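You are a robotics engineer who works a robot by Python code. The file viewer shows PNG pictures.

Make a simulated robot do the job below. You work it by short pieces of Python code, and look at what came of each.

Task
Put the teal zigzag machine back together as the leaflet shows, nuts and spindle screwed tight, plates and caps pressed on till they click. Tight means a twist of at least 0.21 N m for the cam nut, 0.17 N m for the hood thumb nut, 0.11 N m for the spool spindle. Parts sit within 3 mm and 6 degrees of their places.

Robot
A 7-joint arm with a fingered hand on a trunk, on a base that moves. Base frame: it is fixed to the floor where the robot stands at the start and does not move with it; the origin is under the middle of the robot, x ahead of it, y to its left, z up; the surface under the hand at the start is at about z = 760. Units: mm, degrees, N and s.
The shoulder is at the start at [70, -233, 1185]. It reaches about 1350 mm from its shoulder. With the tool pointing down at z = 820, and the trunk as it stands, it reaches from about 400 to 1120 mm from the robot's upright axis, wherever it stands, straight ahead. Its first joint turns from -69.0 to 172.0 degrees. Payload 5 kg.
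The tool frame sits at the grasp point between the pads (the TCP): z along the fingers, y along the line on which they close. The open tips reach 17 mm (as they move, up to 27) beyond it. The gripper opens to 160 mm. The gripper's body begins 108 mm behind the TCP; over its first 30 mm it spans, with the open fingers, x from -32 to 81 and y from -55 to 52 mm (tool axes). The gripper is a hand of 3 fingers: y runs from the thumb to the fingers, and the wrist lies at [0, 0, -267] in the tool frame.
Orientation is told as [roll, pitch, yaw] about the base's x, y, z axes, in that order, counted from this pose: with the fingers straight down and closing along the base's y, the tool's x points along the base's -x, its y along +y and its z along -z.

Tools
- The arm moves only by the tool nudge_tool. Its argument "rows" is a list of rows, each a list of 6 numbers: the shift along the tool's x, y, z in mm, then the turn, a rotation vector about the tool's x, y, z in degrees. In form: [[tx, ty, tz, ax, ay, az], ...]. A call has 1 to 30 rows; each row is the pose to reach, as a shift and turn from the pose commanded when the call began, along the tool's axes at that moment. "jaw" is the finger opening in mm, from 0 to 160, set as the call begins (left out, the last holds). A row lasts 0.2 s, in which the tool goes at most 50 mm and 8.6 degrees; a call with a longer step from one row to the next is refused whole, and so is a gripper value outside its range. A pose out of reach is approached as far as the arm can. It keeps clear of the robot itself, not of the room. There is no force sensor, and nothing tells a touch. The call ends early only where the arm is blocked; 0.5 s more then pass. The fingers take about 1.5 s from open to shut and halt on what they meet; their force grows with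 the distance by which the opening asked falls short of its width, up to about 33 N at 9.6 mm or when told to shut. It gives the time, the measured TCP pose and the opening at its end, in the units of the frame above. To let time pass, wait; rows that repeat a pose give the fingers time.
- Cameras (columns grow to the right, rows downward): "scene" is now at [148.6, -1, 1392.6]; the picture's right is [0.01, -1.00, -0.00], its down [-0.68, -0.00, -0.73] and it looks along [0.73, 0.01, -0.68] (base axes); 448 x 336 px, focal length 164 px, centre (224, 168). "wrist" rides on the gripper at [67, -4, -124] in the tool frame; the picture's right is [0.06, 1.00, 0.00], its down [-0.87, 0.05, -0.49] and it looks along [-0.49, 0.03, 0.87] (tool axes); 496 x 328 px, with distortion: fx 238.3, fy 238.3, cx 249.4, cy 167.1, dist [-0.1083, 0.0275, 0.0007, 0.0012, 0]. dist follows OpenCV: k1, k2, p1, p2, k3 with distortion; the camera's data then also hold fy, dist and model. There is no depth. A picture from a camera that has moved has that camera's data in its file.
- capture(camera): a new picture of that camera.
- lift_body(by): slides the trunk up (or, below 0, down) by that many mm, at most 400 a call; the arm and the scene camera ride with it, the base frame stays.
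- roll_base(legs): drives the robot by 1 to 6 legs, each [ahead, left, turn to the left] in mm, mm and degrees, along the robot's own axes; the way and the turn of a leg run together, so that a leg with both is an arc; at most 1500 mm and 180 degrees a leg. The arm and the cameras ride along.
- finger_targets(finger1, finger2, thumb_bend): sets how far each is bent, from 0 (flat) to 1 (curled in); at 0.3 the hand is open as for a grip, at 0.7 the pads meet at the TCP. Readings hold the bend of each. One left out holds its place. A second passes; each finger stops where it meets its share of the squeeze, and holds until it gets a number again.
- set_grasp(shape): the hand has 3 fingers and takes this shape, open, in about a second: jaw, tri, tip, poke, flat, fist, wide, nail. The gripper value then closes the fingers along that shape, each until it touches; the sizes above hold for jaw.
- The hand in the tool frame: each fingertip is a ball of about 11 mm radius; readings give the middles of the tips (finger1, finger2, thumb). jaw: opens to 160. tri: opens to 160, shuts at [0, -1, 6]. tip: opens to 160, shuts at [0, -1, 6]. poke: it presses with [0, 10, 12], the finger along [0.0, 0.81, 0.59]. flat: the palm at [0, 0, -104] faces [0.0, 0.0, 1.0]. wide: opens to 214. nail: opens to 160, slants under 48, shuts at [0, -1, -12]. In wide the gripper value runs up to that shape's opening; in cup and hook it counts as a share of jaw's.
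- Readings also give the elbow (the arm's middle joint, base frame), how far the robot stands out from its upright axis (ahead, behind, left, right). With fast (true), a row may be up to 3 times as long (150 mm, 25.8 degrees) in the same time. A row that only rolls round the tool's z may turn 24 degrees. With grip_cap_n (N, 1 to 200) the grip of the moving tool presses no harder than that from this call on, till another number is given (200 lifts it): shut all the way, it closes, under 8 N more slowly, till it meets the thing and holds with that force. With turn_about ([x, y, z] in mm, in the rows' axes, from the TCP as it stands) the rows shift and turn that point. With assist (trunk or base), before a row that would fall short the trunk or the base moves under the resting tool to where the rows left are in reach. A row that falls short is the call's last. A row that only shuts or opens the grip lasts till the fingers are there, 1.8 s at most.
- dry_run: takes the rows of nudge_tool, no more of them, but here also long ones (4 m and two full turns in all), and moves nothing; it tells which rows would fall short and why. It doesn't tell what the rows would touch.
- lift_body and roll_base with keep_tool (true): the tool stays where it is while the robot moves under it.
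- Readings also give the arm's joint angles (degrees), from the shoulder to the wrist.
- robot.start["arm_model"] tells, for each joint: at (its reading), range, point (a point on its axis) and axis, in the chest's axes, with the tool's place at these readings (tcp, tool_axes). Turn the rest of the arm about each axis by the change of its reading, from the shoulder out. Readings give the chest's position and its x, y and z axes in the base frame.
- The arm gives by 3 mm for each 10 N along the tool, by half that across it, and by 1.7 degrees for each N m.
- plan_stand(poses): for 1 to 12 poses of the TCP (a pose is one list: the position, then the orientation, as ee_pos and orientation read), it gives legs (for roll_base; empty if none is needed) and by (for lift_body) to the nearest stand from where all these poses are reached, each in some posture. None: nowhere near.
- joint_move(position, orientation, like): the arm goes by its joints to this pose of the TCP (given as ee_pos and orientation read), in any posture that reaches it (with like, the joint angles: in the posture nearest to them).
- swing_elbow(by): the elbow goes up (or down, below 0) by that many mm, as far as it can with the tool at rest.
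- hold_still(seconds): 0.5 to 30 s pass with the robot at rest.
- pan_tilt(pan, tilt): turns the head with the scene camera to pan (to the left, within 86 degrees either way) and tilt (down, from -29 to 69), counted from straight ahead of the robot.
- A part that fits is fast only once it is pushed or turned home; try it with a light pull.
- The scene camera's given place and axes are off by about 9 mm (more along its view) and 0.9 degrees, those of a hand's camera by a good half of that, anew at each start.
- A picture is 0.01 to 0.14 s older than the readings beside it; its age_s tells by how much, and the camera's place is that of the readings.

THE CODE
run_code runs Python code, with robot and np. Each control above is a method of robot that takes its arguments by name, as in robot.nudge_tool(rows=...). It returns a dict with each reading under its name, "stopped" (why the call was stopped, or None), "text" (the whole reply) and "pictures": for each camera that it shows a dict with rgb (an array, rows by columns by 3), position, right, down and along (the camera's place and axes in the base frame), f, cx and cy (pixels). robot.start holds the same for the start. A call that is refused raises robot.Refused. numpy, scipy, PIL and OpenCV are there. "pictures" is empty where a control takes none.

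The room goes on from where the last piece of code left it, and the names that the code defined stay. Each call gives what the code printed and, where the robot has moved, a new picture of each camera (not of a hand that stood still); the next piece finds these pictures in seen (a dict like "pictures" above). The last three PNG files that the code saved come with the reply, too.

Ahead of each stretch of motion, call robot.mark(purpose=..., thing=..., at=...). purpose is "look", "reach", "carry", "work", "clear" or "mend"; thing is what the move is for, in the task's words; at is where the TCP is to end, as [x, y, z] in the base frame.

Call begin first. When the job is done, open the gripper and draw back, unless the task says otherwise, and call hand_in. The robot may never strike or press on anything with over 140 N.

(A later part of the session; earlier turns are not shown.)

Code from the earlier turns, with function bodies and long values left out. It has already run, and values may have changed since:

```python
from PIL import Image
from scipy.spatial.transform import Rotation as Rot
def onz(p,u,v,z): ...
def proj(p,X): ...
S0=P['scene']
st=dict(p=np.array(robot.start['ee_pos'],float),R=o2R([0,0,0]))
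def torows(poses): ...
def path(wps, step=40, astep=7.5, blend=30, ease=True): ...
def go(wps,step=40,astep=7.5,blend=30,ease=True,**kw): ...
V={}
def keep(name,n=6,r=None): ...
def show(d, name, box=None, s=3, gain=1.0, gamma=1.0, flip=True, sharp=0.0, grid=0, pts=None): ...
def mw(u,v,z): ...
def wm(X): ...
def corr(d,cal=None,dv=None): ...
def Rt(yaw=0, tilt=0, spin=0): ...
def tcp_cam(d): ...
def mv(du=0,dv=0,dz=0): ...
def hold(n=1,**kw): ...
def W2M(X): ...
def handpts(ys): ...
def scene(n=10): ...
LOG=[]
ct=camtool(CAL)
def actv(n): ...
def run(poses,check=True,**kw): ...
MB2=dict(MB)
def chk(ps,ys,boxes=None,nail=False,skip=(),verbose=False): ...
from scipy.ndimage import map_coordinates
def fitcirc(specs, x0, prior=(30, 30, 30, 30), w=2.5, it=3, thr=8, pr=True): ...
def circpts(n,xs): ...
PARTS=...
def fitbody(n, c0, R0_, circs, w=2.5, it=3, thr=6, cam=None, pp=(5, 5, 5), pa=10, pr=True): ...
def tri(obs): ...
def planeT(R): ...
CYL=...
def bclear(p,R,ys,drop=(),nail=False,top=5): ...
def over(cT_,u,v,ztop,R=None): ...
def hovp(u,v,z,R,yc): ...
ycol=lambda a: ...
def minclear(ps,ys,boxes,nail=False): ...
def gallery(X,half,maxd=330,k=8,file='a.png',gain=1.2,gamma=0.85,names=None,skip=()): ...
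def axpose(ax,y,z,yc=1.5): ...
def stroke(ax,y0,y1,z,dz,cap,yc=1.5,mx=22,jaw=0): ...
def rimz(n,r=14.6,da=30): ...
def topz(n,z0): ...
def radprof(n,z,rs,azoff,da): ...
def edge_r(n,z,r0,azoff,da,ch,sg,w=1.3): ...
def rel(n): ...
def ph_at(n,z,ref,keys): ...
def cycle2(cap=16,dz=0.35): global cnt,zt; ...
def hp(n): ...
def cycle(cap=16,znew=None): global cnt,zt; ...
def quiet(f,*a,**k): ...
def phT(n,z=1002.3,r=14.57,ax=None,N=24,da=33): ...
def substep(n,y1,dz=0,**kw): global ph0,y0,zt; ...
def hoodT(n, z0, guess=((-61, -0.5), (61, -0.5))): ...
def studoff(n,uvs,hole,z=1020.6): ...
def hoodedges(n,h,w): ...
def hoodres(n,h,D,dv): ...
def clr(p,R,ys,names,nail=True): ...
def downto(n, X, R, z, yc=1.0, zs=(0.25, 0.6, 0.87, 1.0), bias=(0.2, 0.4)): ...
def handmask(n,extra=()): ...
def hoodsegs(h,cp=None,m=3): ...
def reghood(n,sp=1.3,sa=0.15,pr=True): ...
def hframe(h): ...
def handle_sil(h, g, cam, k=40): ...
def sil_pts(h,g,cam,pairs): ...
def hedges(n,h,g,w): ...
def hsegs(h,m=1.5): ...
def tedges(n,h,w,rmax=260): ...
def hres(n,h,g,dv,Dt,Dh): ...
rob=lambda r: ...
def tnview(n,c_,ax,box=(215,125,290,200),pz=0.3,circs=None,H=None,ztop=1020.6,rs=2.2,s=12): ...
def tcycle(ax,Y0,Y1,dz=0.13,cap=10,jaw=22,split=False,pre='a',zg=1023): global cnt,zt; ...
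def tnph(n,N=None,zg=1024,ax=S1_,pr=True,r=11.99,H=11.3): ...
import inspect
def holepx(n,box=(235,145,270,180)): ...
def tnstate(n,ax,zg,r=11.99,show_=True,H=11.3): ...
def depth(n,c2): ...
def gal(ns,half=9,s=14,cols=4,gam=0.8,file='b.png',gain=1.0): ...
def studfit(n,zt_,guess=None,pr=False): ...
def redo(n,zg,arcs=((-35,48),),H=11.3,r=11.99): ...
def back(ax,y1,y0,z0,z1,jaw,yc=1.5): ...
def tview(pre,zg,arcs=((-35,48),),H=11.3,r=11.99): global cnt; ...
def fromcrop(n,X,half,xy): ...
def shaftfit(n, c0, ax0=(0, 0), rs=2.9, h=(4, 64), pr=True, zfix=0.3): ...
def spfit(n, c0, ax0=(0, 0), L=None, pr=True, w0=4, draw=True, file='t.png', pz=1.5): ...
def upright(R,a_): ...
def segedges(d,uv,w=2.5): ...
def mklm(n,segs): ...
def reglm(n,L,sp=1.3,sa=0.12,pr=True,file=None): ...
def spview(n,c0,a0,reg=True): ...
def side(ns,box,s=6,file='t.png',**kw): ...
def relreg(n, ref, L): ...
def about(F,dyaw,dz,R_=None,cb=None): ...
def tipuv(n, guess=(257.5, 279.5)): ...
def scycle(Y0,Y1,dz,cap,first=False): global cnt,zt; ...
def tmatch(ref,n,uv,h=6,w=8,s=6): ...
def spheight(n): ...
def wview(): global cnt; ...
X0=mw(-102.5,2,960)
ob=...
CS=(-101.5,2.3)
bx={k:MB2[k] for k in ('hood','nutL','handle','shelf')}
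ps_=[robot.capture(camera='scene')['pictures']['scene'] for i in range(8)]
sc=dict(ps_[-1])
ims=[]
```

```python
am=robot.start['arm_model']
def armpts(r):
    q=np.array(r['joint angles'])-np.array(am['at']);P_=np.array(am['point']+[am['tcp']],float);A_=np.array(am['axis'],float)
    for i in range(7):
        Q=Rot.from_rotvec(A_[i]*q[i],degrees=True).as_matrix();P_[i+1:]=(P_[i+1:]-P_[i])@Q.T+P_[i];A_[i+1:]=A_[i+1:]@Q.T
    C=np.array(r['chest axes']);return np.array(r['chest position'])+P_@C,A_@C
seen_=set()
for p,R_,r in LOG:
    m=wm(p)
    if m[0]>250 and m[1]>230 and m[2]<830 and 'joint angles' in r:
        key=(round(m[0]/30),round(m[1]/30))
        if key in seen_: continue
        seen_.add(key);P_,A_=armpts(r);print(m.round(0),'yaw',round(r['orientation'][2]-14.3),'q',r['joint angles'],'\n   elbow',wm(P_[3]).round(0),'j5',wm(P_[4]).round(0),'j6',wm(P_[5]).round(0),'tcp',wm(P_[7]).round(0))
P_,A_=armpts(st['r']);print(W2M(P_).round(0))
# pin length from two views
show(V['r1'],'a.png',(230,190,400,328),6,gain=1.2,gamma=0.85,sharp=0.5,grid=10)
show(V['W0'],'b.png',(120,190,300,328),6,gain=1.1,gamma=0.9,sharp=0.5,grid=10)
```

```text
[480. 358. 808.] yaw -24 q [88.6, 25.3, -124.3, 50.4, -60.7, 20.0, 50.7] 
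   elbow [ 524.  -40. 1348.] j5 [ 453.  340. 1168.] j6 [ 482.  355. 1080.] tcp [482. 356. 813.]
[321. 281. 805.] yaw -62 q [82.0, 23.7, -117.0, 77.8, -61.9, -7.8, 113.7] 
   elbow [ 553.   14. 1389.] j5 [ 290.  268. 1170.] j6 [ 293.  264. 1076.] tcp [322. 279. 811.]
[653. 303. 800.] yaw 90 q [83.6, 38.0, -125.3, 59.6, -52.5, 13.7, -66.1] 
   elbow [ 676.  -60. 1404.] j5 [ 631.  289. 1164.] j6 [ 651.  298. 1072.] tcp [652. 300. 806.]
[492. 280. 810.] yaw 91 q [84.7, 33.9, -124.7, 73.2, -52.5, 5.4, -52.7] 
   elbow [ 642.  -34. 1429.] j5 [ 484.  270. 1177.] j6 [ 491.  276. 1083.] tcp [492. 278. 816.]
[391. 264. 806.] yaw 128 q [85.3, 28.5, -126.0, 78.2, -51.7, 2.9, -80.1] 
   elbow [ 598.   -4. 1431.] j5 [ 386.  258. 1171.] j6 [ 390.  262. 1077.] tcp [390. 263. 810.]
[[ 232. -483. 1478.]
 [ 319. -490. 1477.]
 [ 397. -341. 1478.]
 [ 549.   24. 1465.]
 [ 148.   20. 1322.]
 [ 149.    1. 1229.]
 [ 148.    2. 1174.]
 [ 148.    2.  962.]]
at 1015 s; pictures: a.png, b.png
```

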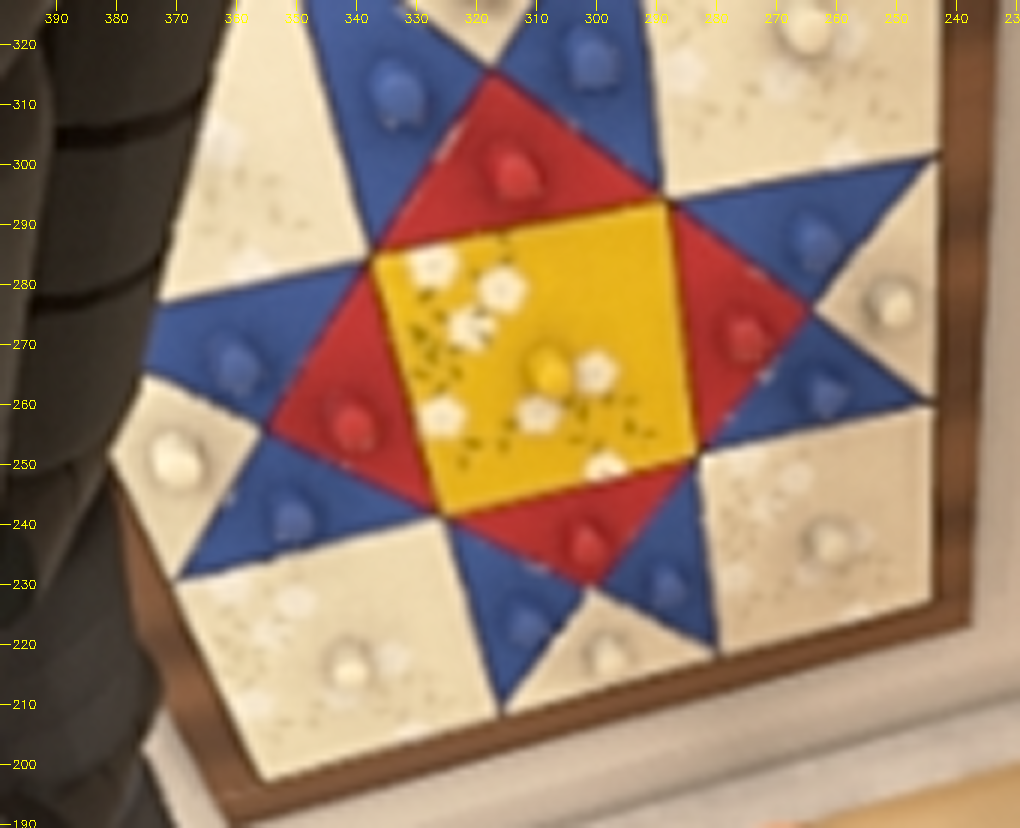

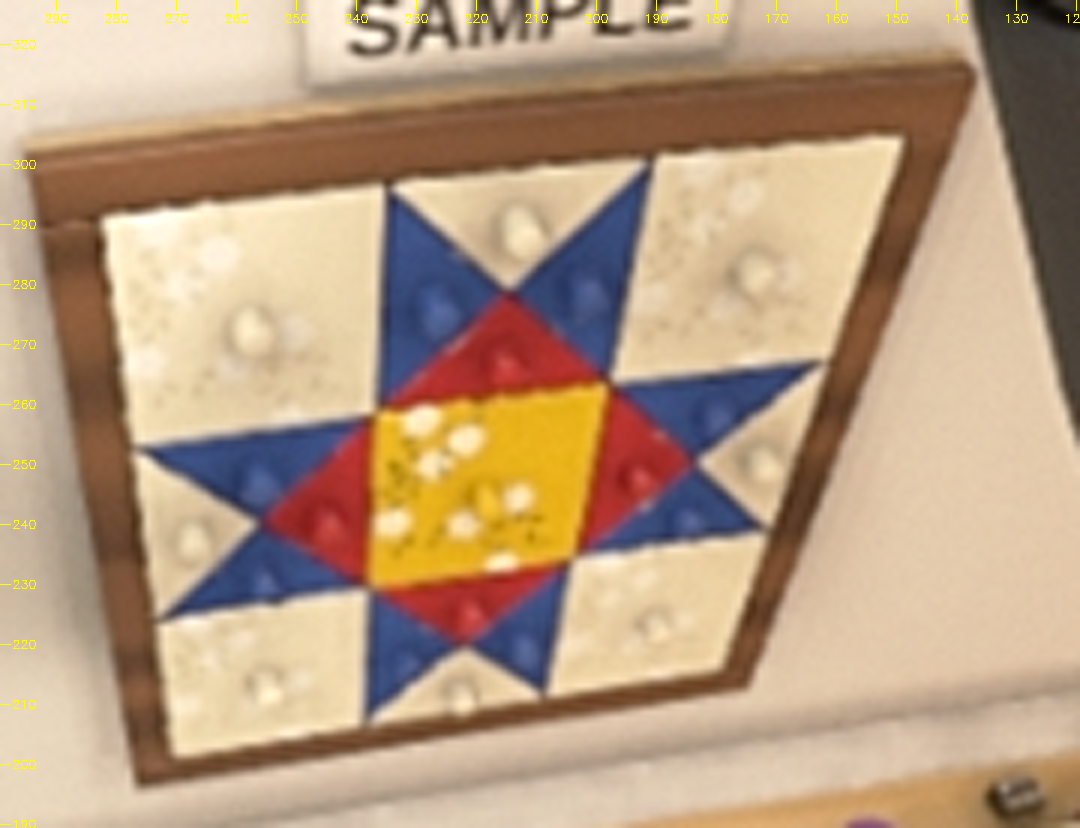

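```python
def fr(box,s,xy): return np.array([box[2]-(xy[0]+0.5)/s-0.5,box[3]-(xy[1]+0.5)/s-0.5])
bA=(230,190,400,328);bB=(120,190,300,328)
for nm,a_,b_ in (('pin mid',(548,375),(487,503)),('pin left',(180,462),(195,545)),('pin right',(895,308),(765,467)),('corner yel',(372,256),(376,412)),('corner yel2',(700,455),(578,555))):
    print(nm,end=' ');tri({'r1':fr(bA,6,a_),'W0':fr(bB,6,b_)})
for X in (P_[4],P_[5],P_[6]):
    d_=(X-np.array(sc['position']))@np.array(sc['along']);print('depth',round(d_),'mm/px %.2f'%(d_/sc['f']),(np.array([(X-sc['position'])@np.array(sc['right']),(X-sc['position'])@np.array(sc['down'])])/d_*sc['f']+[sc['cx'],sc['cy']]).round(0))
def Rl(yaw,lean): return Rt(yaw,0)@Rot.from_euler('y',-lean,degrees=True).as_matrix()
R_=Rl(0,8);print('wrist',wm(mw(307,365,772)+R_@[0,0,-267]))
for y in (-75,-70,-66,-62,74,78,82):
    R_=Rl(y,8);p_=hovp(CS[0],CS[1],961,R_,1.0);print(y,end=' ');chk([(p_,R_)],(24,24,-25),nail=True,boxes=bx)
    R0_=Rl(0,8);print('    ',robot.dry_run(rows=torows([(mw(145,4,1060),st['R']),(hovp(307.3,365.3,772,R0_,1),R0_),(mw(100,90,1060),Rl(y/2,8)),(p_+[0,0,80],R_),(p_,R_)]))['text'].split('\n')[0][:150])
```

```text
pin mid [266.7 412.5 950.5] [[-0.2, 0.3], [0.2, -0.2]]
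pin left [164.4 414.5 948.1] [[-0.0, 0.0], [0.0, -0.0]]
pin right [373.5 417.1 946.8] [[-0.3, 0.2], [0.3, -0.1]]
corner yel [228.1 422.1 988.3] [[0.0, -0.0], [-0.0, 0.0]]
corner yel2 [310.1 423.  907.8] [[-0.3, 0.3], [0.3, -0.2]]
depth 546 mm/px 3.33 [231. 145.]
depth 603 mm/px 3.68 [231. 167.]
depth 644 mm/px 3.93 [230. 177.]
wrist [ 307.    327.84 1036.4 ]
-75 1 rows [(13.3, 'hood', 'th1', 0), (38.8, 'nutL', 'f20', 0), (80.7, 'handle', 'f20', 0), (134.6, 'shelf', 'f22', 0), (359.1, 'leaflet', 'th2', 0)]
     would fall short: row 4, 5 (row 4: joint 5, 7 at its end (1 is at the shoulder); short by 42.0 mm and 7.0 degrees; another posture of the arm reaches 
-70 1 rows [(9.0, 'hood', 'th1', 0), (37.2, 'nutL', 'th0', 0), (77.0, 'handle', 'th1', 0), (135.6, 'shelf', 'f22', 0), (352.8, 'leaflet', 'th2', 0)]
     would fall short: row 4, 5 (row 4: joint 5, 7 at its end (1 is at the shoulder); short by 22.0 mm and 4.0 degrees; another posture of the arm reaches 
-66 1 rows [(5.5, 'hood', 'th1', 0), (35.5, 'nutL', 'th0', 0), (73.4, 'handle', 'th1', 0), (136.8, 'shelf', 'f22', 0), (347.8, 'leaflet', 'th2', 0)]
     every row is in reach
-62 1 rows [(1.9, 'hood', 'th1', 0), (33.8, 'nutL', 'th0', 0), (69.6, 'handle', 'th1', 0), (138.2, 'shelf', 'f22', 0), (342.9, 'leaflet', 'th2', 0)]
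     every row is in reach
74 1 rows [(7.1, 'hood', 'th1', 0), (29.5, 'nutL', 'th2', 0), (34.1, 'handle', 'cam', 0), (135.1, 'shelf', 'th2', 0), (288.3, 'leaflet', 'cam', 0)]
     every row is in reach
78 1 rows [(10.6, 'hood', 'th1', 0), (32.1, 'nutL', 'th2', 0), (34.1, 'handle', 'cam', 0), (133.6, 'shelf', 'th2', 0), (288.8, 'leaflet', 'cam', 0)]
     every row is in reach
82 1 rows [(10.6, 'hood', 'f10', 0), (34.3, 'handle', 'cam', 0), (34.5, 'nutL', 'th2', 0), (132.5, 'shelf', 'th2', 0), (289.9, 'leaflet', 'cam', 0)]
     every row is in reach
at 1015 s; pictures: scene, wrist
```

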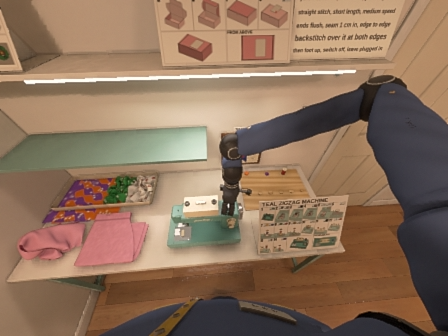

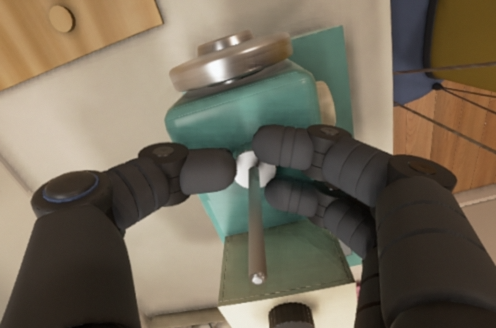

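```python
MB2['frame']=((131,408,810),(406,440,1090))
R=Rt(4,5);p0=st['p'].copy();R_=st['R'];XO=(307.3,365.3)
pg=hovp(XO[0],XO[1],772,R,1.0);hv=pg+R@[0,0,-40]
wps=[(p0+[0,0,100],R_),(mw(230,150,1040),Rt(45,3)),(pg+R@[0,0,-110],R),(hv,R)]
ps=path(wps,step=44,astep=8,blend=25);chk(ps[3:],(31,31,-31),nail=True);chk(ps[:3],(24,24,-25),nail=True,skip=('spin','arm','col'));chk([(pg,R)],(31,31,-31),nail=True,skip=('board','table'))
assert minclear(ps[3:],(31,31,-31),MB2,nail=True)>12
print([wm(p).round(0).tolist() for p,_ in ps])
robot.mark(purpose='clear',thing='spool spindle',at=list(map(float,p0+[0,0,88])))
run([(p0,R_),(p0+[0,0,6],R_),(p0+[0,0,30],R_),(p0+[0,0,62],R_),(p0+[0,0,88],R_)],jaw=25)
robot.mark(purpose='reach',thing='orange cap',at=list(map(float,pg)))
go(wps,step=44,astep=8,blend=25,jaw=40,grip_cap_n=8)
keep('o0');V['o0']['dv']=np.zeros(6);print(st['r']['fingertips'],W2M(armpts(st['r'])[0]).round(0)[3:])
show(V['o0'],'a.png',(200,90,300,190),8,gain=1.1,gamma=0.9,sharp=0.4,pts=circpts('o0',[(XO[0],XO[1],781.4,14.1)])[::2])
```

```text
12 rows [(20.6, 'frame', 'wrist', 11), (22.9, 'shaft', 'f20', 0), (46.1, 'board', 'th0', 11), (49.6, 'wall', 'wrist', 11), (52.1, 'table', 'th0', 11), (59.8, 'nutR', 'f21', 0), (65.4, 'hood', 'f21', 0)]
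3 rows [(8.8, 'shaft', 'th0', 1), (13.1, 'hood', 'f21', 0), (30.3, 'nutR', 'f20', 0), (38.7, 'wheel', 'th1', 0), (76.3, 'handle', 'f21', 0), (92.3, 'leaflet', 'cam', 0), (141.6, 'nutL', 'f22', 0)]
1 rows [(17.1, 'frame', 'wrist', 0), (46.1, 'wall', 'wrist', 0), (219.2, 'shelf', 'wrist', 0), (233.0, 'bedR', 'cam', 0), (233.6, 'wheel', 'cam', 0), (248.4, 'arm', 'cam', 0), (248.4, 'col', 'cam', 0)]
[[146.0, 4.0, 983.0], [146.0, 4.0, 1026.0], [152.0, 15.0, 1055.0], [173.0, 50.0, 1053.0], [194.0, 88.0, 1048.0], [216.0, 125.0, 1043.0], [234.0, 161.0, 1031.0], [247.0, 194.0, 1006.0], [259.0, 227.0, 981.0], [272.0, 259.0, 956.0], [285.0, 292.0, 930.0], [297.0, 325.0, 905.0], [307.0, 353.0, 877.0], [309.0, 360.0, 836.0], [309.0, 362.0, 812.0]]
t=1017.7 pos=[553.2, 167.7, 1048.8] ori=[0.1, 0.0, 84.6] w=26.0 stop=None err [ 0.8  -0.22  2.02] [ 0.01  0.1  -0.2 ]
t=1021.2 pos=[939.0, 98.0, 812.2] ori=[-0.2, -5.0, 18.4] w=38.5 stop=None err [-0.33 -0.74  0.35] [-0.19 -0.06  0.08]
[[15.3, 30.3, -12.4], [-14.9, 30.0, -12.6], [0.7, -32.2, -12.9]] [[ 530.   21. 1374.]
 [ 311.  328. 1176.]
 [ 309.  335. 1082.]
 [ 309.  340. 1027.]
 [ 308.  359.  816.]]
at 1021 s; pictures: scene, wrist, a.png
```

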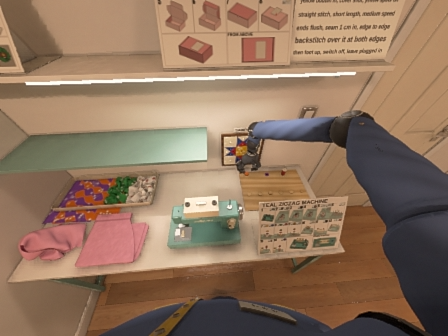

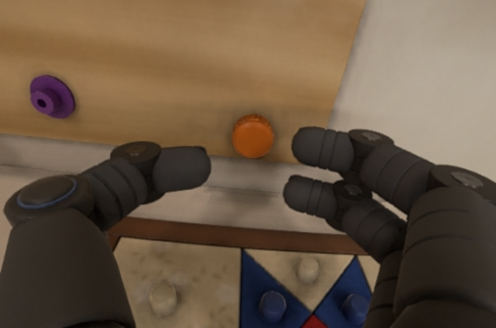

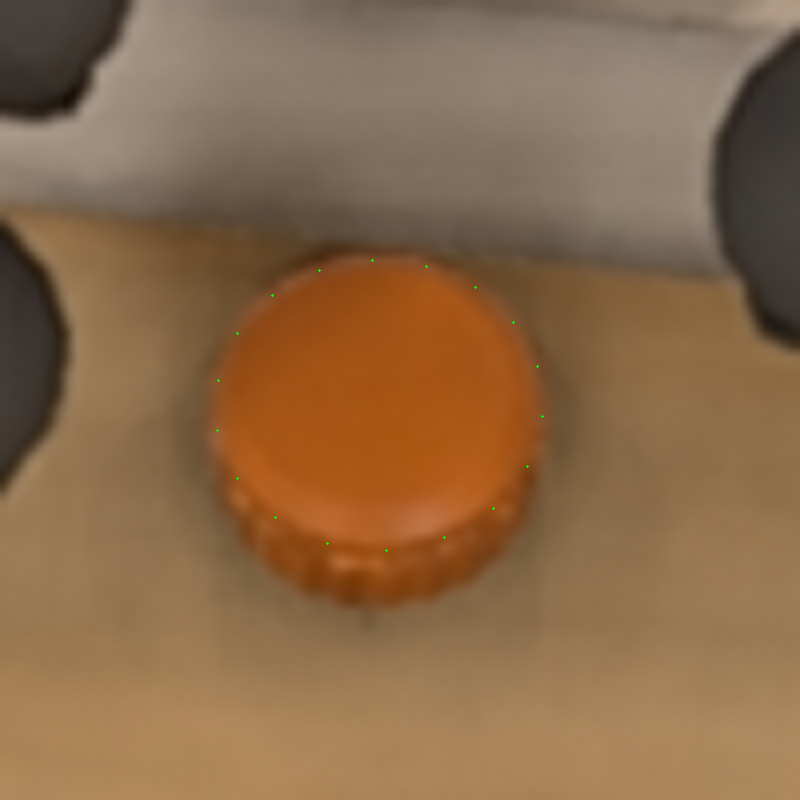

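```python
xo=fitcirc({'o0':(-20,200,0)},[XO[0],XO[1],781.4,14.1],prior=(3,3,0.01,0.3),w=2.0,thr=5)
downto('o0',mw(xo[0],xo[1]+0.3,781.4),R,771.3,zs=(0.25,0.6,0.87,1.0))
keep('o1');V['o1']['dv']=np.zeros(6)
hold(2,jaw=0,grip_cap_n=8);print(st['r']['fingertips'])
robot.mark(purpose='carry',thing='orange cap',at=list(map(float,mw(-101.5,2,960))))
p0=st['p'].copy();run([(p0+R@[0,0,-z],R) for z in (4,11,20)]);print(st['r']['fingertips'])
keep('o2');V['o2']['dv']=np.zeros(6)
side(['o1','o2'],(215,122,290,200),9,gain=1.3,gamma=0.8,sharp=0.5)
```

```text
circle [307.17 365.77 781.4   14.09] D=28.2 n [42] rms px 0.34
t=1023.0 pos=[943.2, 101.3, 773.1] ori=[-0.2, -5.0, 18.4] w=38.5 stop=None err [-0.28 -0.11  1.8 ] [-0.19 -0.06  0.08]
[[15.3, 30.3, -12.4], [-14.9, 30.0, -12.6], [0.7, -32.2, -12.9]]
t=1025.1 pos=[943.1, 101.6, 773.3] ori=[-0.2, -5.0, 18.4] w=18.0 stop=None err [-0.38  0.19  2.  ] [-0.19 -0.06  0.08]
[[15.2, 18.7, -11.7], [-15.2, 17.7, -10.8], [-0.4, -22.7, -13.1]]
t=1026.3 pos=[942.1, 99.9, 793.7] ori=[-0.2, -5.1, 18.4] w=17.2 stop=None err [ 0.27 -0.96  2.48] [-0.16 -0.16  0.08]
[[15.1, 19.0, -10.7], [-15.2, 17.7, -10.8], [0.2, -21.9, -13.0]]
at 1026 s; pictures: scene, wrist, t.png
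```

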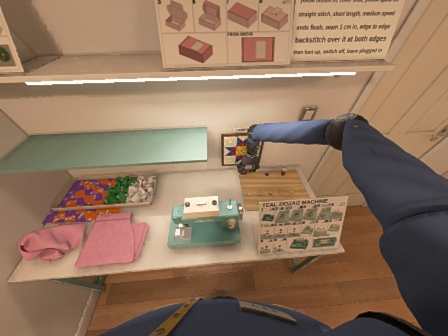

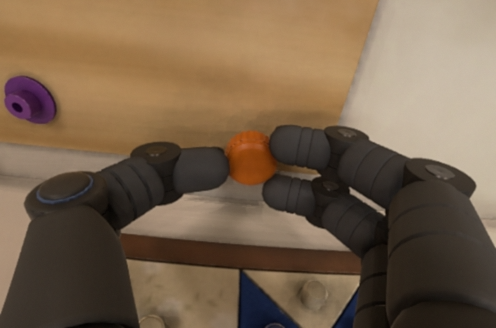

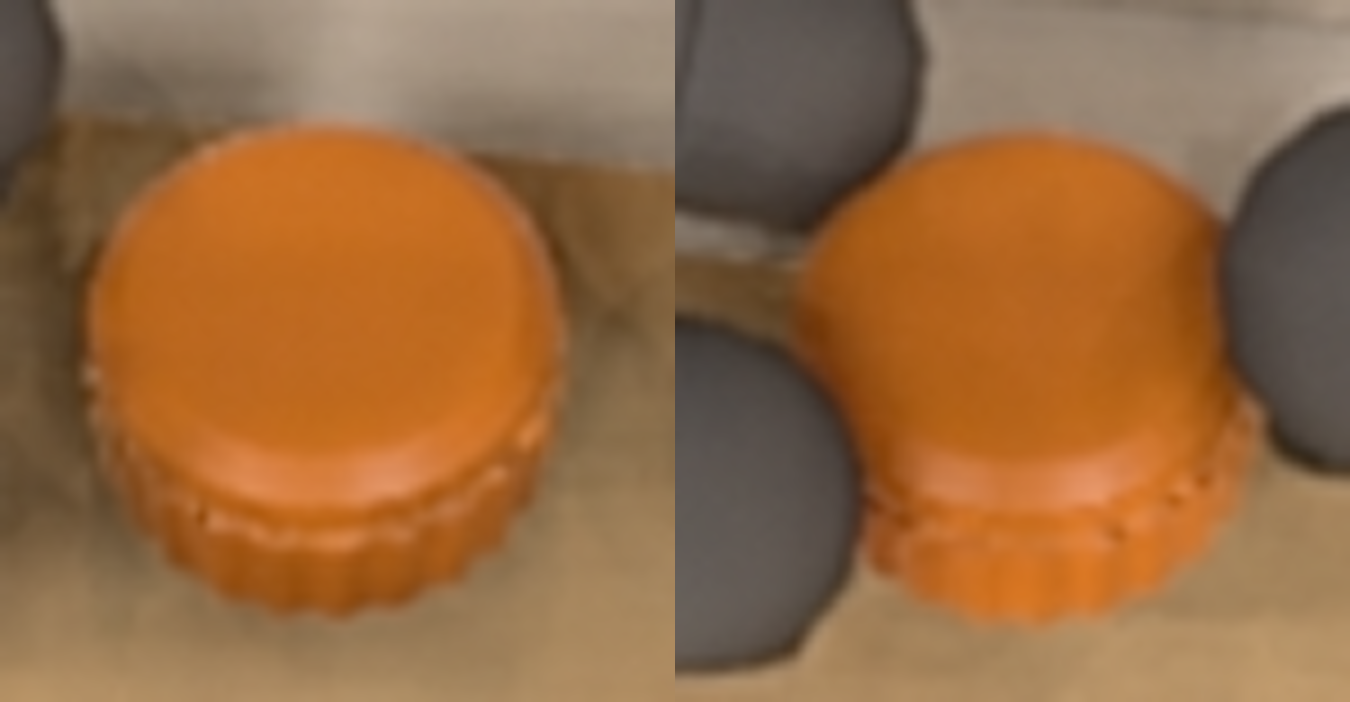

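```python
def capfit(n,c0,R0_,circs,pp=(3,3,1.0),pa=4,file='t.png',pr=True,box=(215,122,290,200)):
    c2,Rc,pts=fitbody(n,c0,R0_,circs,pp=pp,pa=pa,w=2.5,pr=pr,thr=3)
    show(V[n],file,box,9,gain=1.3,gamma=0.8,sharp=0.5,pts=pts);return c2,Rc
p,Rv=actv('o1');Pl=planeT(Rv);zt_=0.5*(p[2]+V['o1']['meas'][0][2]);print(p,zt_)
c0=Rv.T@np.array([0,0,781.4-zt_])+[0,1.5,0]
c1,Rc=capfit('o1',c0,Pl,[(14.1,0,-10,190,0)],pp=(3,3,0.01),pa=0.01)
# heights of the near edges
best={}
for nm,r,hs in (('bottom',14.1,np.arange(-16,-10,0.1)),('shoulder',14.0,np.arange(-2.5,2,0.1))):
    sc_=[]
    for h in hs:
        a_=np.radians(np.arange(235,306,3.));P_=c1+(Rc@np.array([r*np.cos(a_),r*np.sin(a_),h+0*a_])).T
        I=[np.stack([map_coordinates(V['o1']['f32'][...,k],proj(ct,P_+Rc[:,2]*d_)[:,::-1].T,order=3) for k in range(3)],1) for d_ in (-0.7,0.7)];sc_.append(np.linalg.norm(I[0]-I[1],axis=1).mean())
    best[nm]=hs[int(np.argmax(sc_))];print(nm,best[nm],max(sc_))
HO=-best['bottom']
oc=[(14.1,0,50,125,0),(14.1,0,160,185,0),(14.0,best['shoulder'],240,325,0),(14.1,-HO,235,325,0)]
c1,Rc=capfit('o1',c1,Pl,oc);im1=np.array(Image.open('t.png'))
cO,RO=capfit('o2',c1+[0,-1,0],Pl,oc);Image.fromarray(np.hstack([im1,np.array(Image.open('t.png'))])).save('t.png');print(Pl[:,2],RO[:,2].round(3))
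```

```text
[944.25  99.48 772.82] 772.9597007807248
o1 d [-1.41 -0.21  0.   -0.    0.  ] n [49] res [-0.13] c [-0.52  2.89 -8.43] axis [-0.09 -0.   -1.  ]
bottom -14.100000000000007 18.48765
shoulder -0.29999999999999805 28.061163
o1 d [-0.11  0.1  -0.25 -0.52  0.42] n [19, 7, 22, 23] res [-0.01, -0.09, -0.01, 0.03] c [-0.6   3.   -8.17] axis [-0.1  -0.01 -0.99]
o2 d [ 0.62  0.12 -0.76 -0.9  -0.94] n [18, 7, 20, 23] res [0.05, -0.24, 0.01, -0.01] c [-0.66  1.38 -7.4 ] axis [-0.1   0.01 -0.99]
[-0.09 -0.   -1.  ] [-0.1   0.01 -0.99]
at 1026 s; pictures: t.png
```

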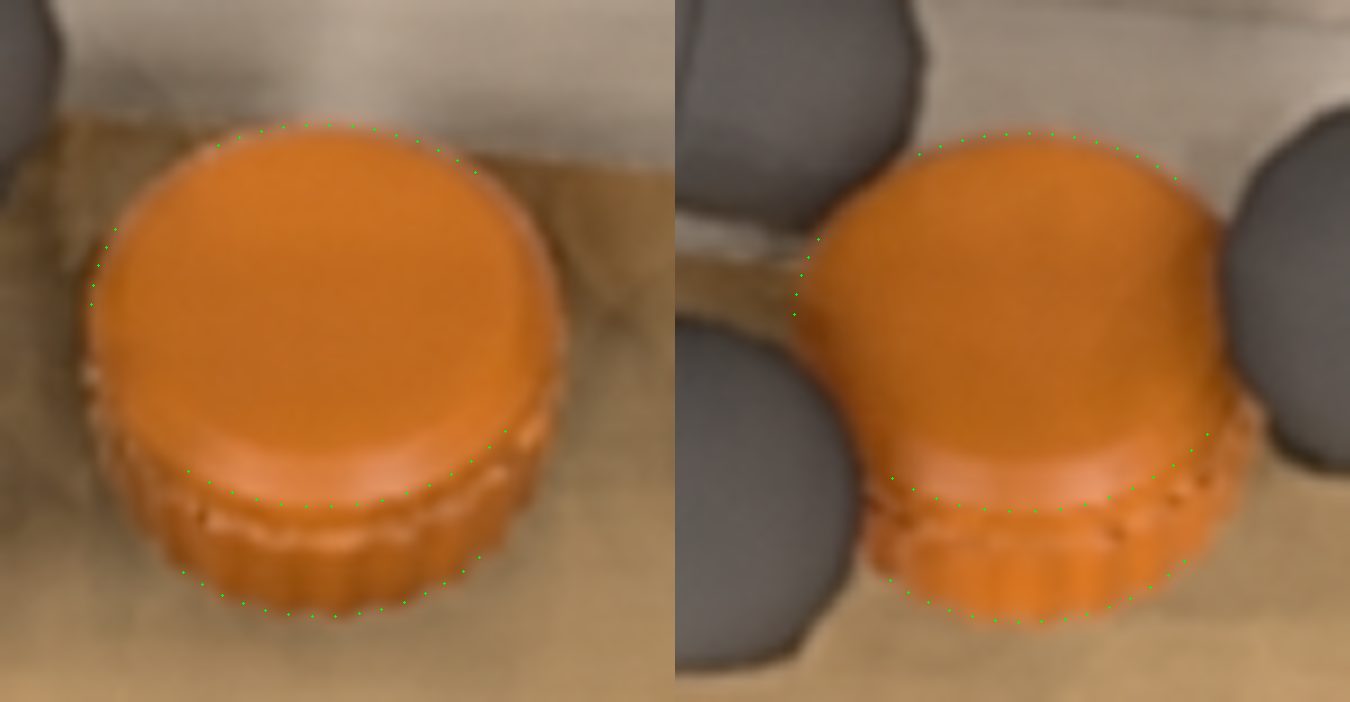

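```python
PARTS.pop('orange');CYL.pop('orange')
HO=13.7;R2=Rt(80,5);cbO=cO-HO*RO[:,2];print(cbO);CS=(-101.6,2.0)
hv,_=over(cbO,CS[0]+0.2,CS[1]-0.8,963.3+40,R2)
p0=st['p'].copy()
wps=[(p0+R@[0,0,-60],R),(mw(140,130,1035),Rt(45,5)),(mw(-75,25,1052),R2),(hv+[0,0,22],R2),(hv,R2)]
ps=path(wps,step=38,blend=25);chk(ps,(19,19,-22),nail=True)
chk([over(cbO,CS[0],CS[1],z,R2) for z in (990,975,965,956)],(19,19,-22),nail=True)
assert minclear(ps,(19,19,-22),MB2,nail=True)>8
run(ps);keep('o3');V['o3']['dv']=np.zeros(6);print(st['r']['fingertips'])
c3,R3_=capfit('o3',cO,RO,oc)
show(V['o3'],'a.png',(110,10,390,328),4,gain=1.0,gamma=1.0,sharp=0.4,flip=False,grid=20,pts=circpts('o3',[(CS[0],CS[1],963.3,2.3)])[::3])
```

```text
[0.75 1.19 6.23]
20 rows [(13.9, 'hood', 'f10', 19), (18.2, 'nutL', 'f10', 19), (19.4, 'frame', 'wrist', 0), (30.0, 'handle', 'f10', 15), (37.8, 'nutR', 'f11', 13), (45.6, 'board', 'th0', 0), (48.4, 'wall', 'wrist', 0)]
4 rows [(6.5, 'head', 'th0', 3), (7.0, 'arm', 'f10', 3), (11.4, 'hood', 'f10', 0), (18.2, 'nutL', 'f10', 0), (40.1, 'handle', 'cam', 3), (82.1, 'nutR', 'cam', 3), (82.6, 'needle', 'th0', 3)]
t=1031.3 pos=[492.1, 407.2, 1011.2] ori=[0.1, -5.1, 94.1] w=16.7 stop=None err [2.37 0.02 1.63] [ 0.09  0.11 -0.19]
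[[15.1, 19.0, -10.7], [-15.2, 17.7, -10.8], [-0.4, -23.2, -12.9]]
o3 d [ 0.85 -0.19 -0.14  2.14  1.4 ] n [19, 6, 22, 23] res [-0.03, 0.06, 0.01, -0.03] c [-0.46  0.53 -7.29] axis [-0.07 -0.01 -1.  ]
at 1031 s; pictures: scene, wrist, t.png, a.png
```

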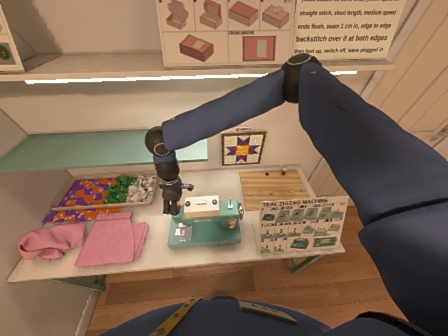

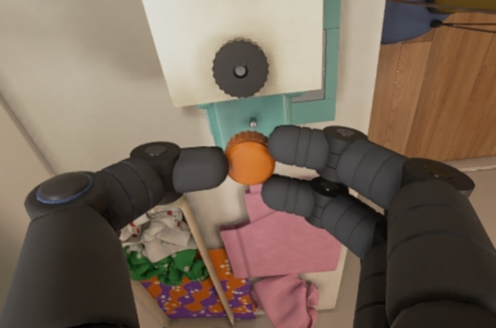

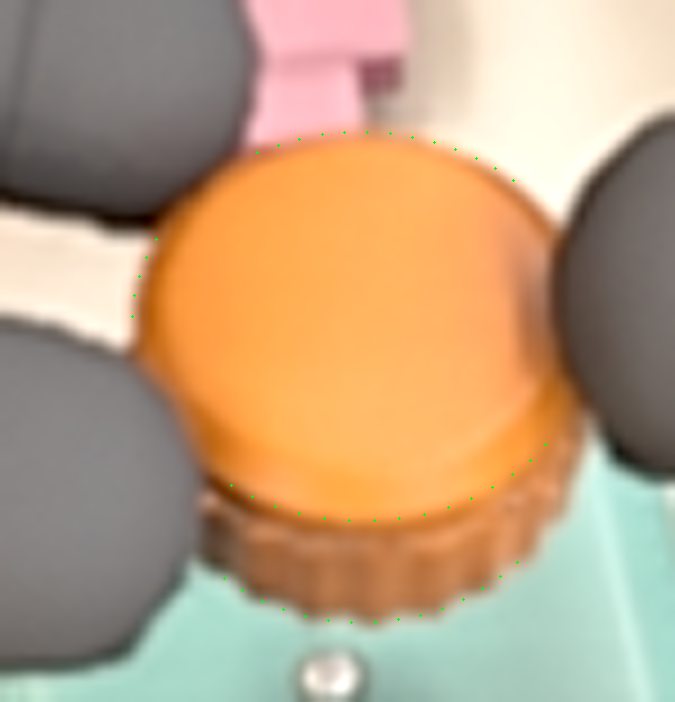

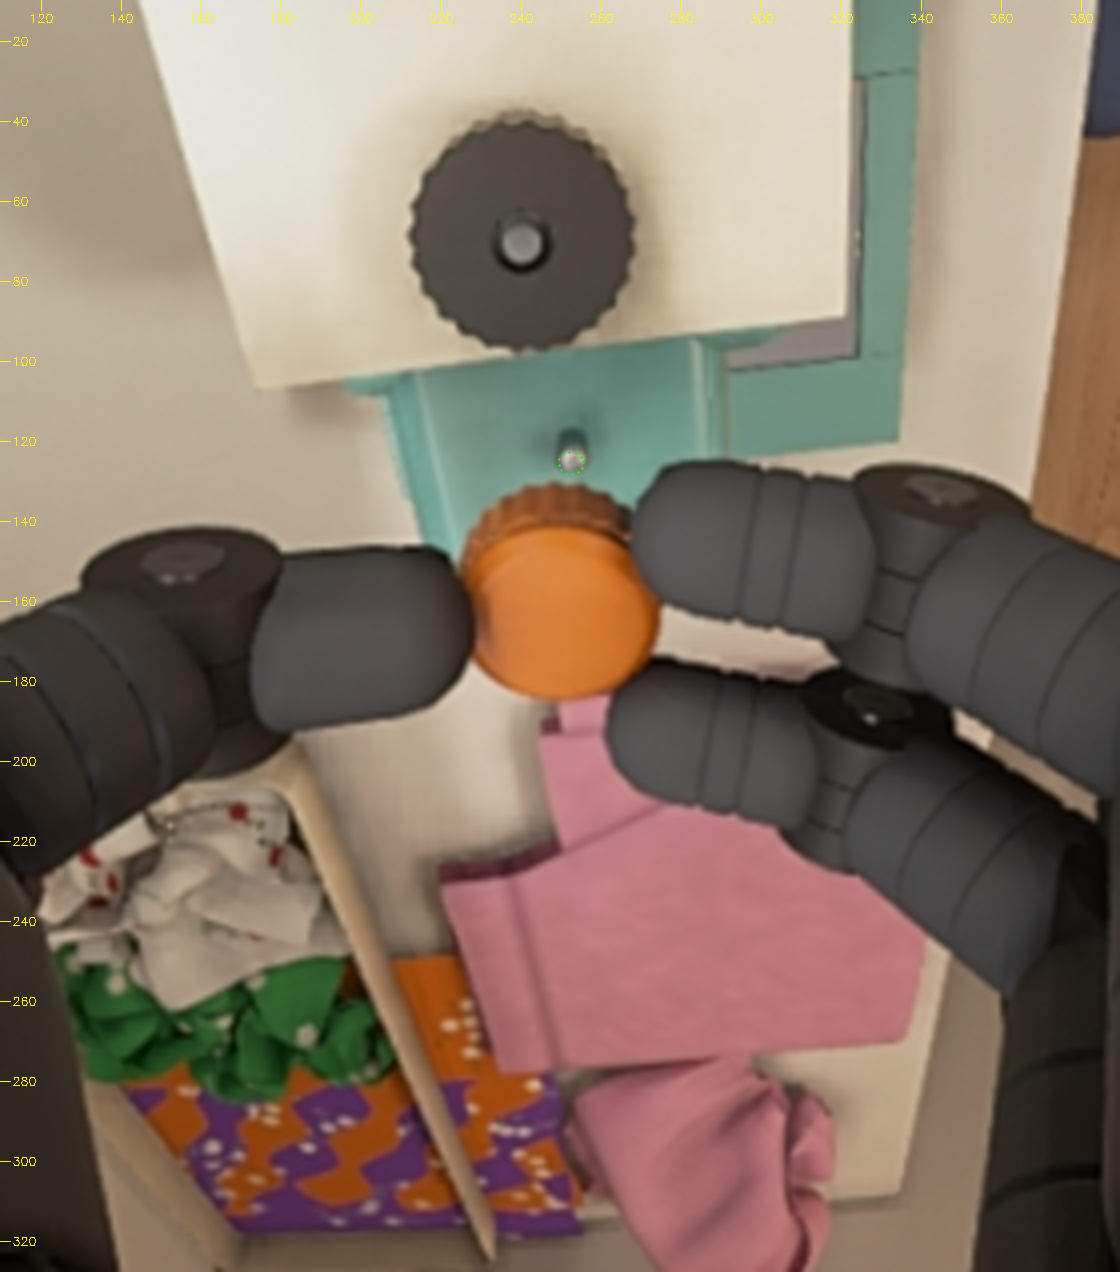

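```python
V['o3']['dv']=np.r_[0.5*(V['o3']['meas'][0]-tcp_cam(V['o3'])[0]),0,0,0]
LO=mklm('o3',dict(hB=((148,14),(172,100),1009.4),hF=((322.3,30),(321,85),1009.4),hL1=((180,105.7),(222,100.5),1009.4),hL2=((264,95.5),(316,89.3),1009.4),bedL=((297,124),(331,120.5),821.9),bedF=((338.5,40),(334.5,115),821.9),pinkF=((221,233),(235,274),765),pinkL=((240,277.5),(250,277.5),765),pinkL2=((300,271),(333,270),765),tabF=((378,55),(369,130),760)))
xn=fitcirc({'o3':(0,360,0)},[-49.8,2.3,1020.7,12],prior=(3,3,0.01,1),w=3,thr=5)
xst=fitcirc({'o3':(100,260,0)},[CS[0],CS[1],962.5,2.9],prior=(3,3,0.01,0.15),w=1.5,thr=4);CSv=xst[:2].copy()
show(V['o3'],'b.png',(240,110,266,136),24,gain=1.1,sharp=0.3,pts=circpts('o3',[tuple(xst),(xst[0],xst[1],956,2.9)])[::2])
cO,RO=c3,R3_;cbO=cO-HO*RO[:,2];p,Rv=actv('o3');print('foot',wm(p+Rv@cbO).round(2),'cmd foot',wm(st['p']+R2@cbO).round(2),'axis',(wm(p+Rv@RO[:,2])-wm(p)).round(3))
hv,_=over(cbO,CSv[0],CSv[1]-1.5,963.3+2.5,R2)
run(path([(hv,R2)],step=20))
def oview(n):
    keep(n);V[n]['dv']=np.zeros(6);pts=reglm(n,LO)
    c_,Rc=capfit(n,cO,RO,oc[:3],pa=1.0,pp=(3,3,0.5),pr=False);p,Rv=actv(n);hb=wm(p+Rv@(c_-HO*Rc[:,2]))
    print('c',c_.round(2),Rc[:,2].round(3),'foot',hb.round(2),'stud',CSv.round(2),'tcp',wm(p).round(1),'raw',wm(tcp_cam(V[n])[0]).round(1),'meas',wm(V[n]['meas'][0]).round(1),'cmd',wm(st['p']).round(1),st['r']['fingertips'])
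    show(V[n],'a.png',(70,0,420,328),3,sharp=0.4,flip=False,pts=pts);return hb,c_,Rc
hb,c_,Rc=oview('o4')
```

```text
hB [ -22.    39.7 1009.4] [ -61.6   39.5 1009.4] rms 0.06 [28. 31. 34.]
hF [ -38.4  -36.4 1009.4] [ -63.3  -36.4 1009.4] rms 0.05 [-43. -43. -39.]
hL1 [ -65.4   35.9 1009.4] [ -65.4   13.7 1009.4] rms 0.08 [36. 28. 24.]
hL2 [ -65.3   -7.7 1009.4] [ -65.2  -33.8 1009.4] rms 0.07 [47. 36. 32.]
bedL [-175.   -53.9  821.9] [-172.4 -101.2  821.9] rms 0.87 [-21.  -9.  -8.]
bedF [ -69.3 -105.6  821.9] [-164.8 -105.7  821.9] rms 0.23 [22.  8.  7.]
pinkF [-453.3  117.3  765. ] [-630.9  115.3  765. ] rms 0.60 [31. 26. 32.]
pinkL [-649.7   99.8  765. ] [-662.3   72.9  765. ] rms 5.31 [8. 4. 7.]
pinkL2 [-643.6  -68.6  765. ] [-649.9 -160.1  765. ] rms 1.39 [-11. -23. -16.]
tabF [-103.6 -186.4  760. ] [-226.6 -186.5  760. ] rms 0.19 [-39. -46. -50.]
circle [ -49.15    1.66 1020.7    12.16] D=24.3 n [69] rms px 0.51
circle [-101.12    1.71  962.5     2.38] D=4.8 n [32] rms px 0.19
foot [-100.32    3.97 1004.88] cmd foot [-101.63    1.77 1003.18] axis [0.03 0.01 1.  ]
t=1032.3 pos=[491.1, 408.0, 972.8] ori=[0.1, -5.1, 94.1] w=16.7 stop=None err [2.75 1.69 0.6 ] [ 0.09  0.11 -0.19]
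o4 dv [-0.59  0.52  0.89 -0.22 -0.02 -0.05] [('hB', 44, -0.01), ('hF', 27, 0.01), ('hL1', 14, 0.03), ('hL2', 15, 0.02), ('bedL', 0, None), ('bedF', 3, -0.03), ('pinkF', 20, -0.05), ('pinkL', 1, -0.46), ('pinkL2', 14, 0.14), ('tabF', 37, 0.07)]
c [-0.4   0.46 -7.48] [-0.08 -0.02 -1.  ] foot [-100.16    2.92  966.64] stud [-101.12    1.71] tcp [-100.2    3.7  972.8] raw [-100.     4.2  972.2] meas [-101.9    3.9  972.8] cmd [-100.9    0.9  972.2] [[15.1, 19.0, -10.7], [-15.2, 17.7, -10.8], [-0.4, -23.2, -12.9]]
at 1032 s; pictures: scene, wrist, b.png, t.png, a.png
```

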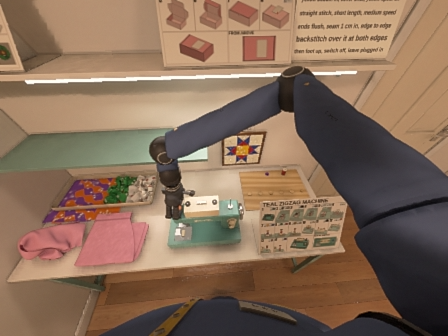

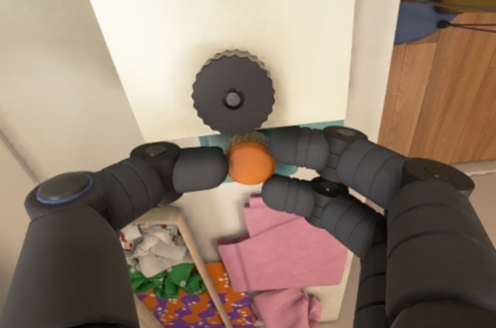

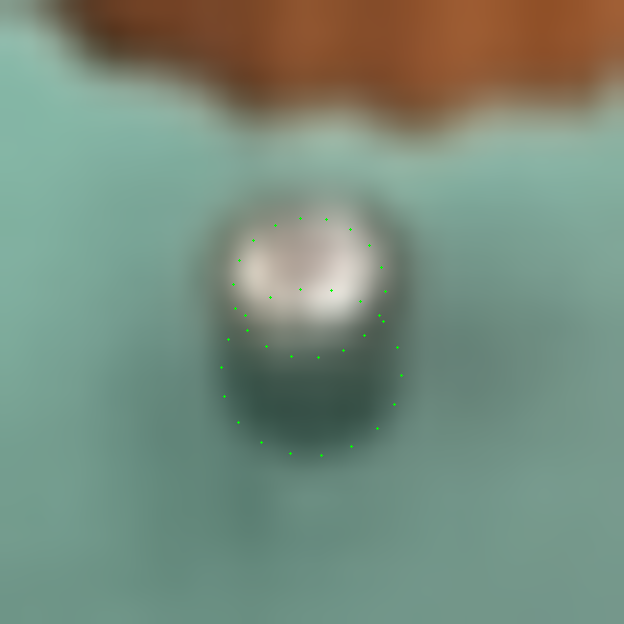

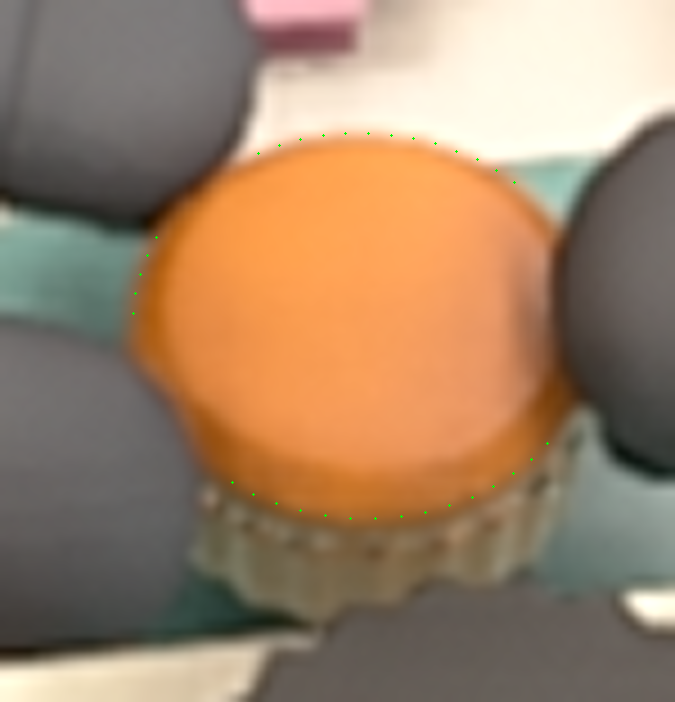

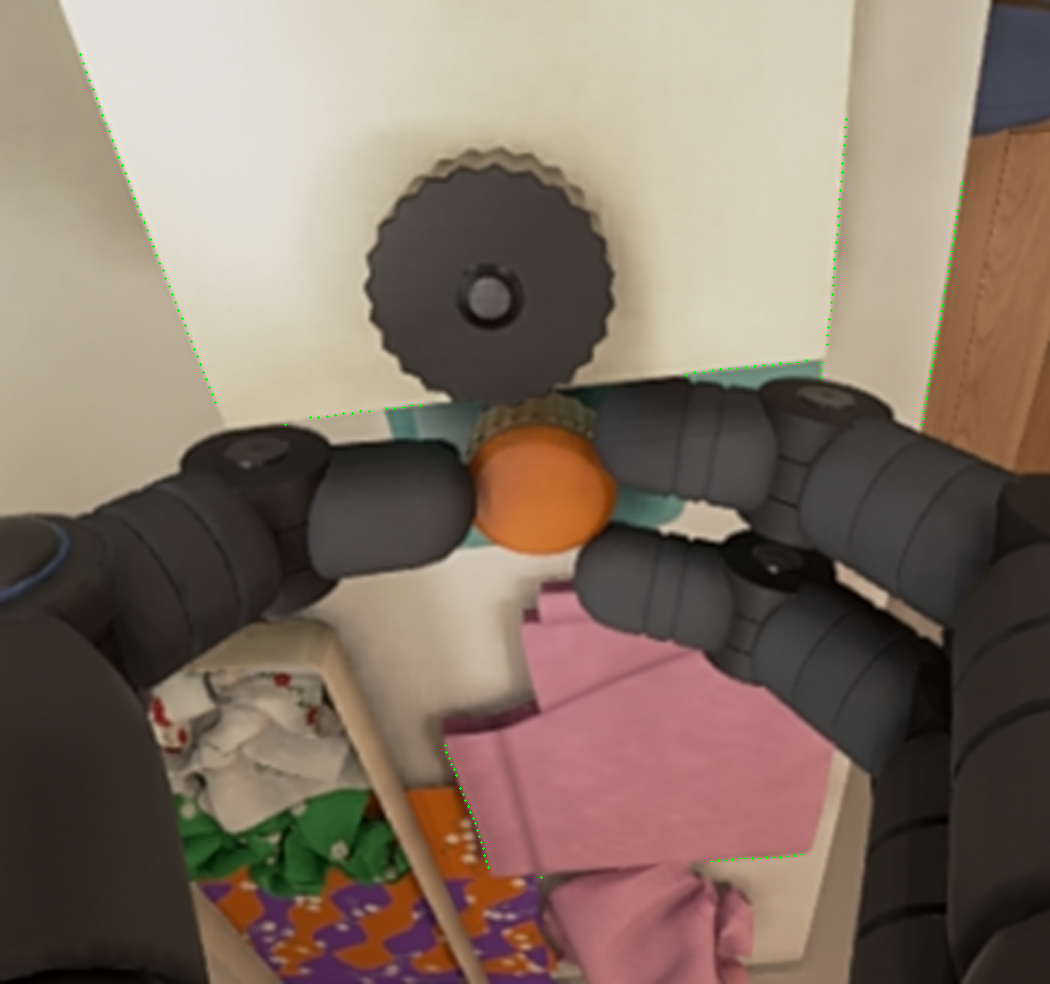

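```python
run([(st['p']+mv(-0.6,-1.3,-1.5),R2)])
hb,c_,Rc=oview('o5')
```

```text
t=1032.8 pos=[489.5, 408.0, 970.5] ori=[0.1, -5.1, 94.1] w=16.7 stop=None err [ 2.56  1.43 -0.2 ] [ 0.09  0.11 -0.19]
o5 dv [-0.71 -1.11 -0.02 -0.18 -0.04 -0.09] [('hB', 44, -0.01), ('hF', 27, 0.05), ('hL1', 7, 0.08), ('hL2', 10, -0.03), ('bedL', 0, None), ('bedF', 36, -0.35), ('pinkF', 21, 0.02), ('pinkL', 0, None), ('pinkL2', 13, 0.06), ('tabF', 37, 0.25)]
c [-0.26  0.4  -7.74] [-0.09 -0.03 -1.  ] foot [-100.08    0.8   964.89] stud [-101.12    1.71] tcp [-100.4    1.6  970.9] raw [-101.7    2.5  971.1] meas [-102.2    2.4  970.5] cmd [-101.5   -0.4  970.7] [[15.1, 19.0, -10.7], [-15.2, 17.7, -10.8], [-0.4, -23.2, -12.9]]
at 1033 s; pictures: scene, wrist, t.png, a.png
```

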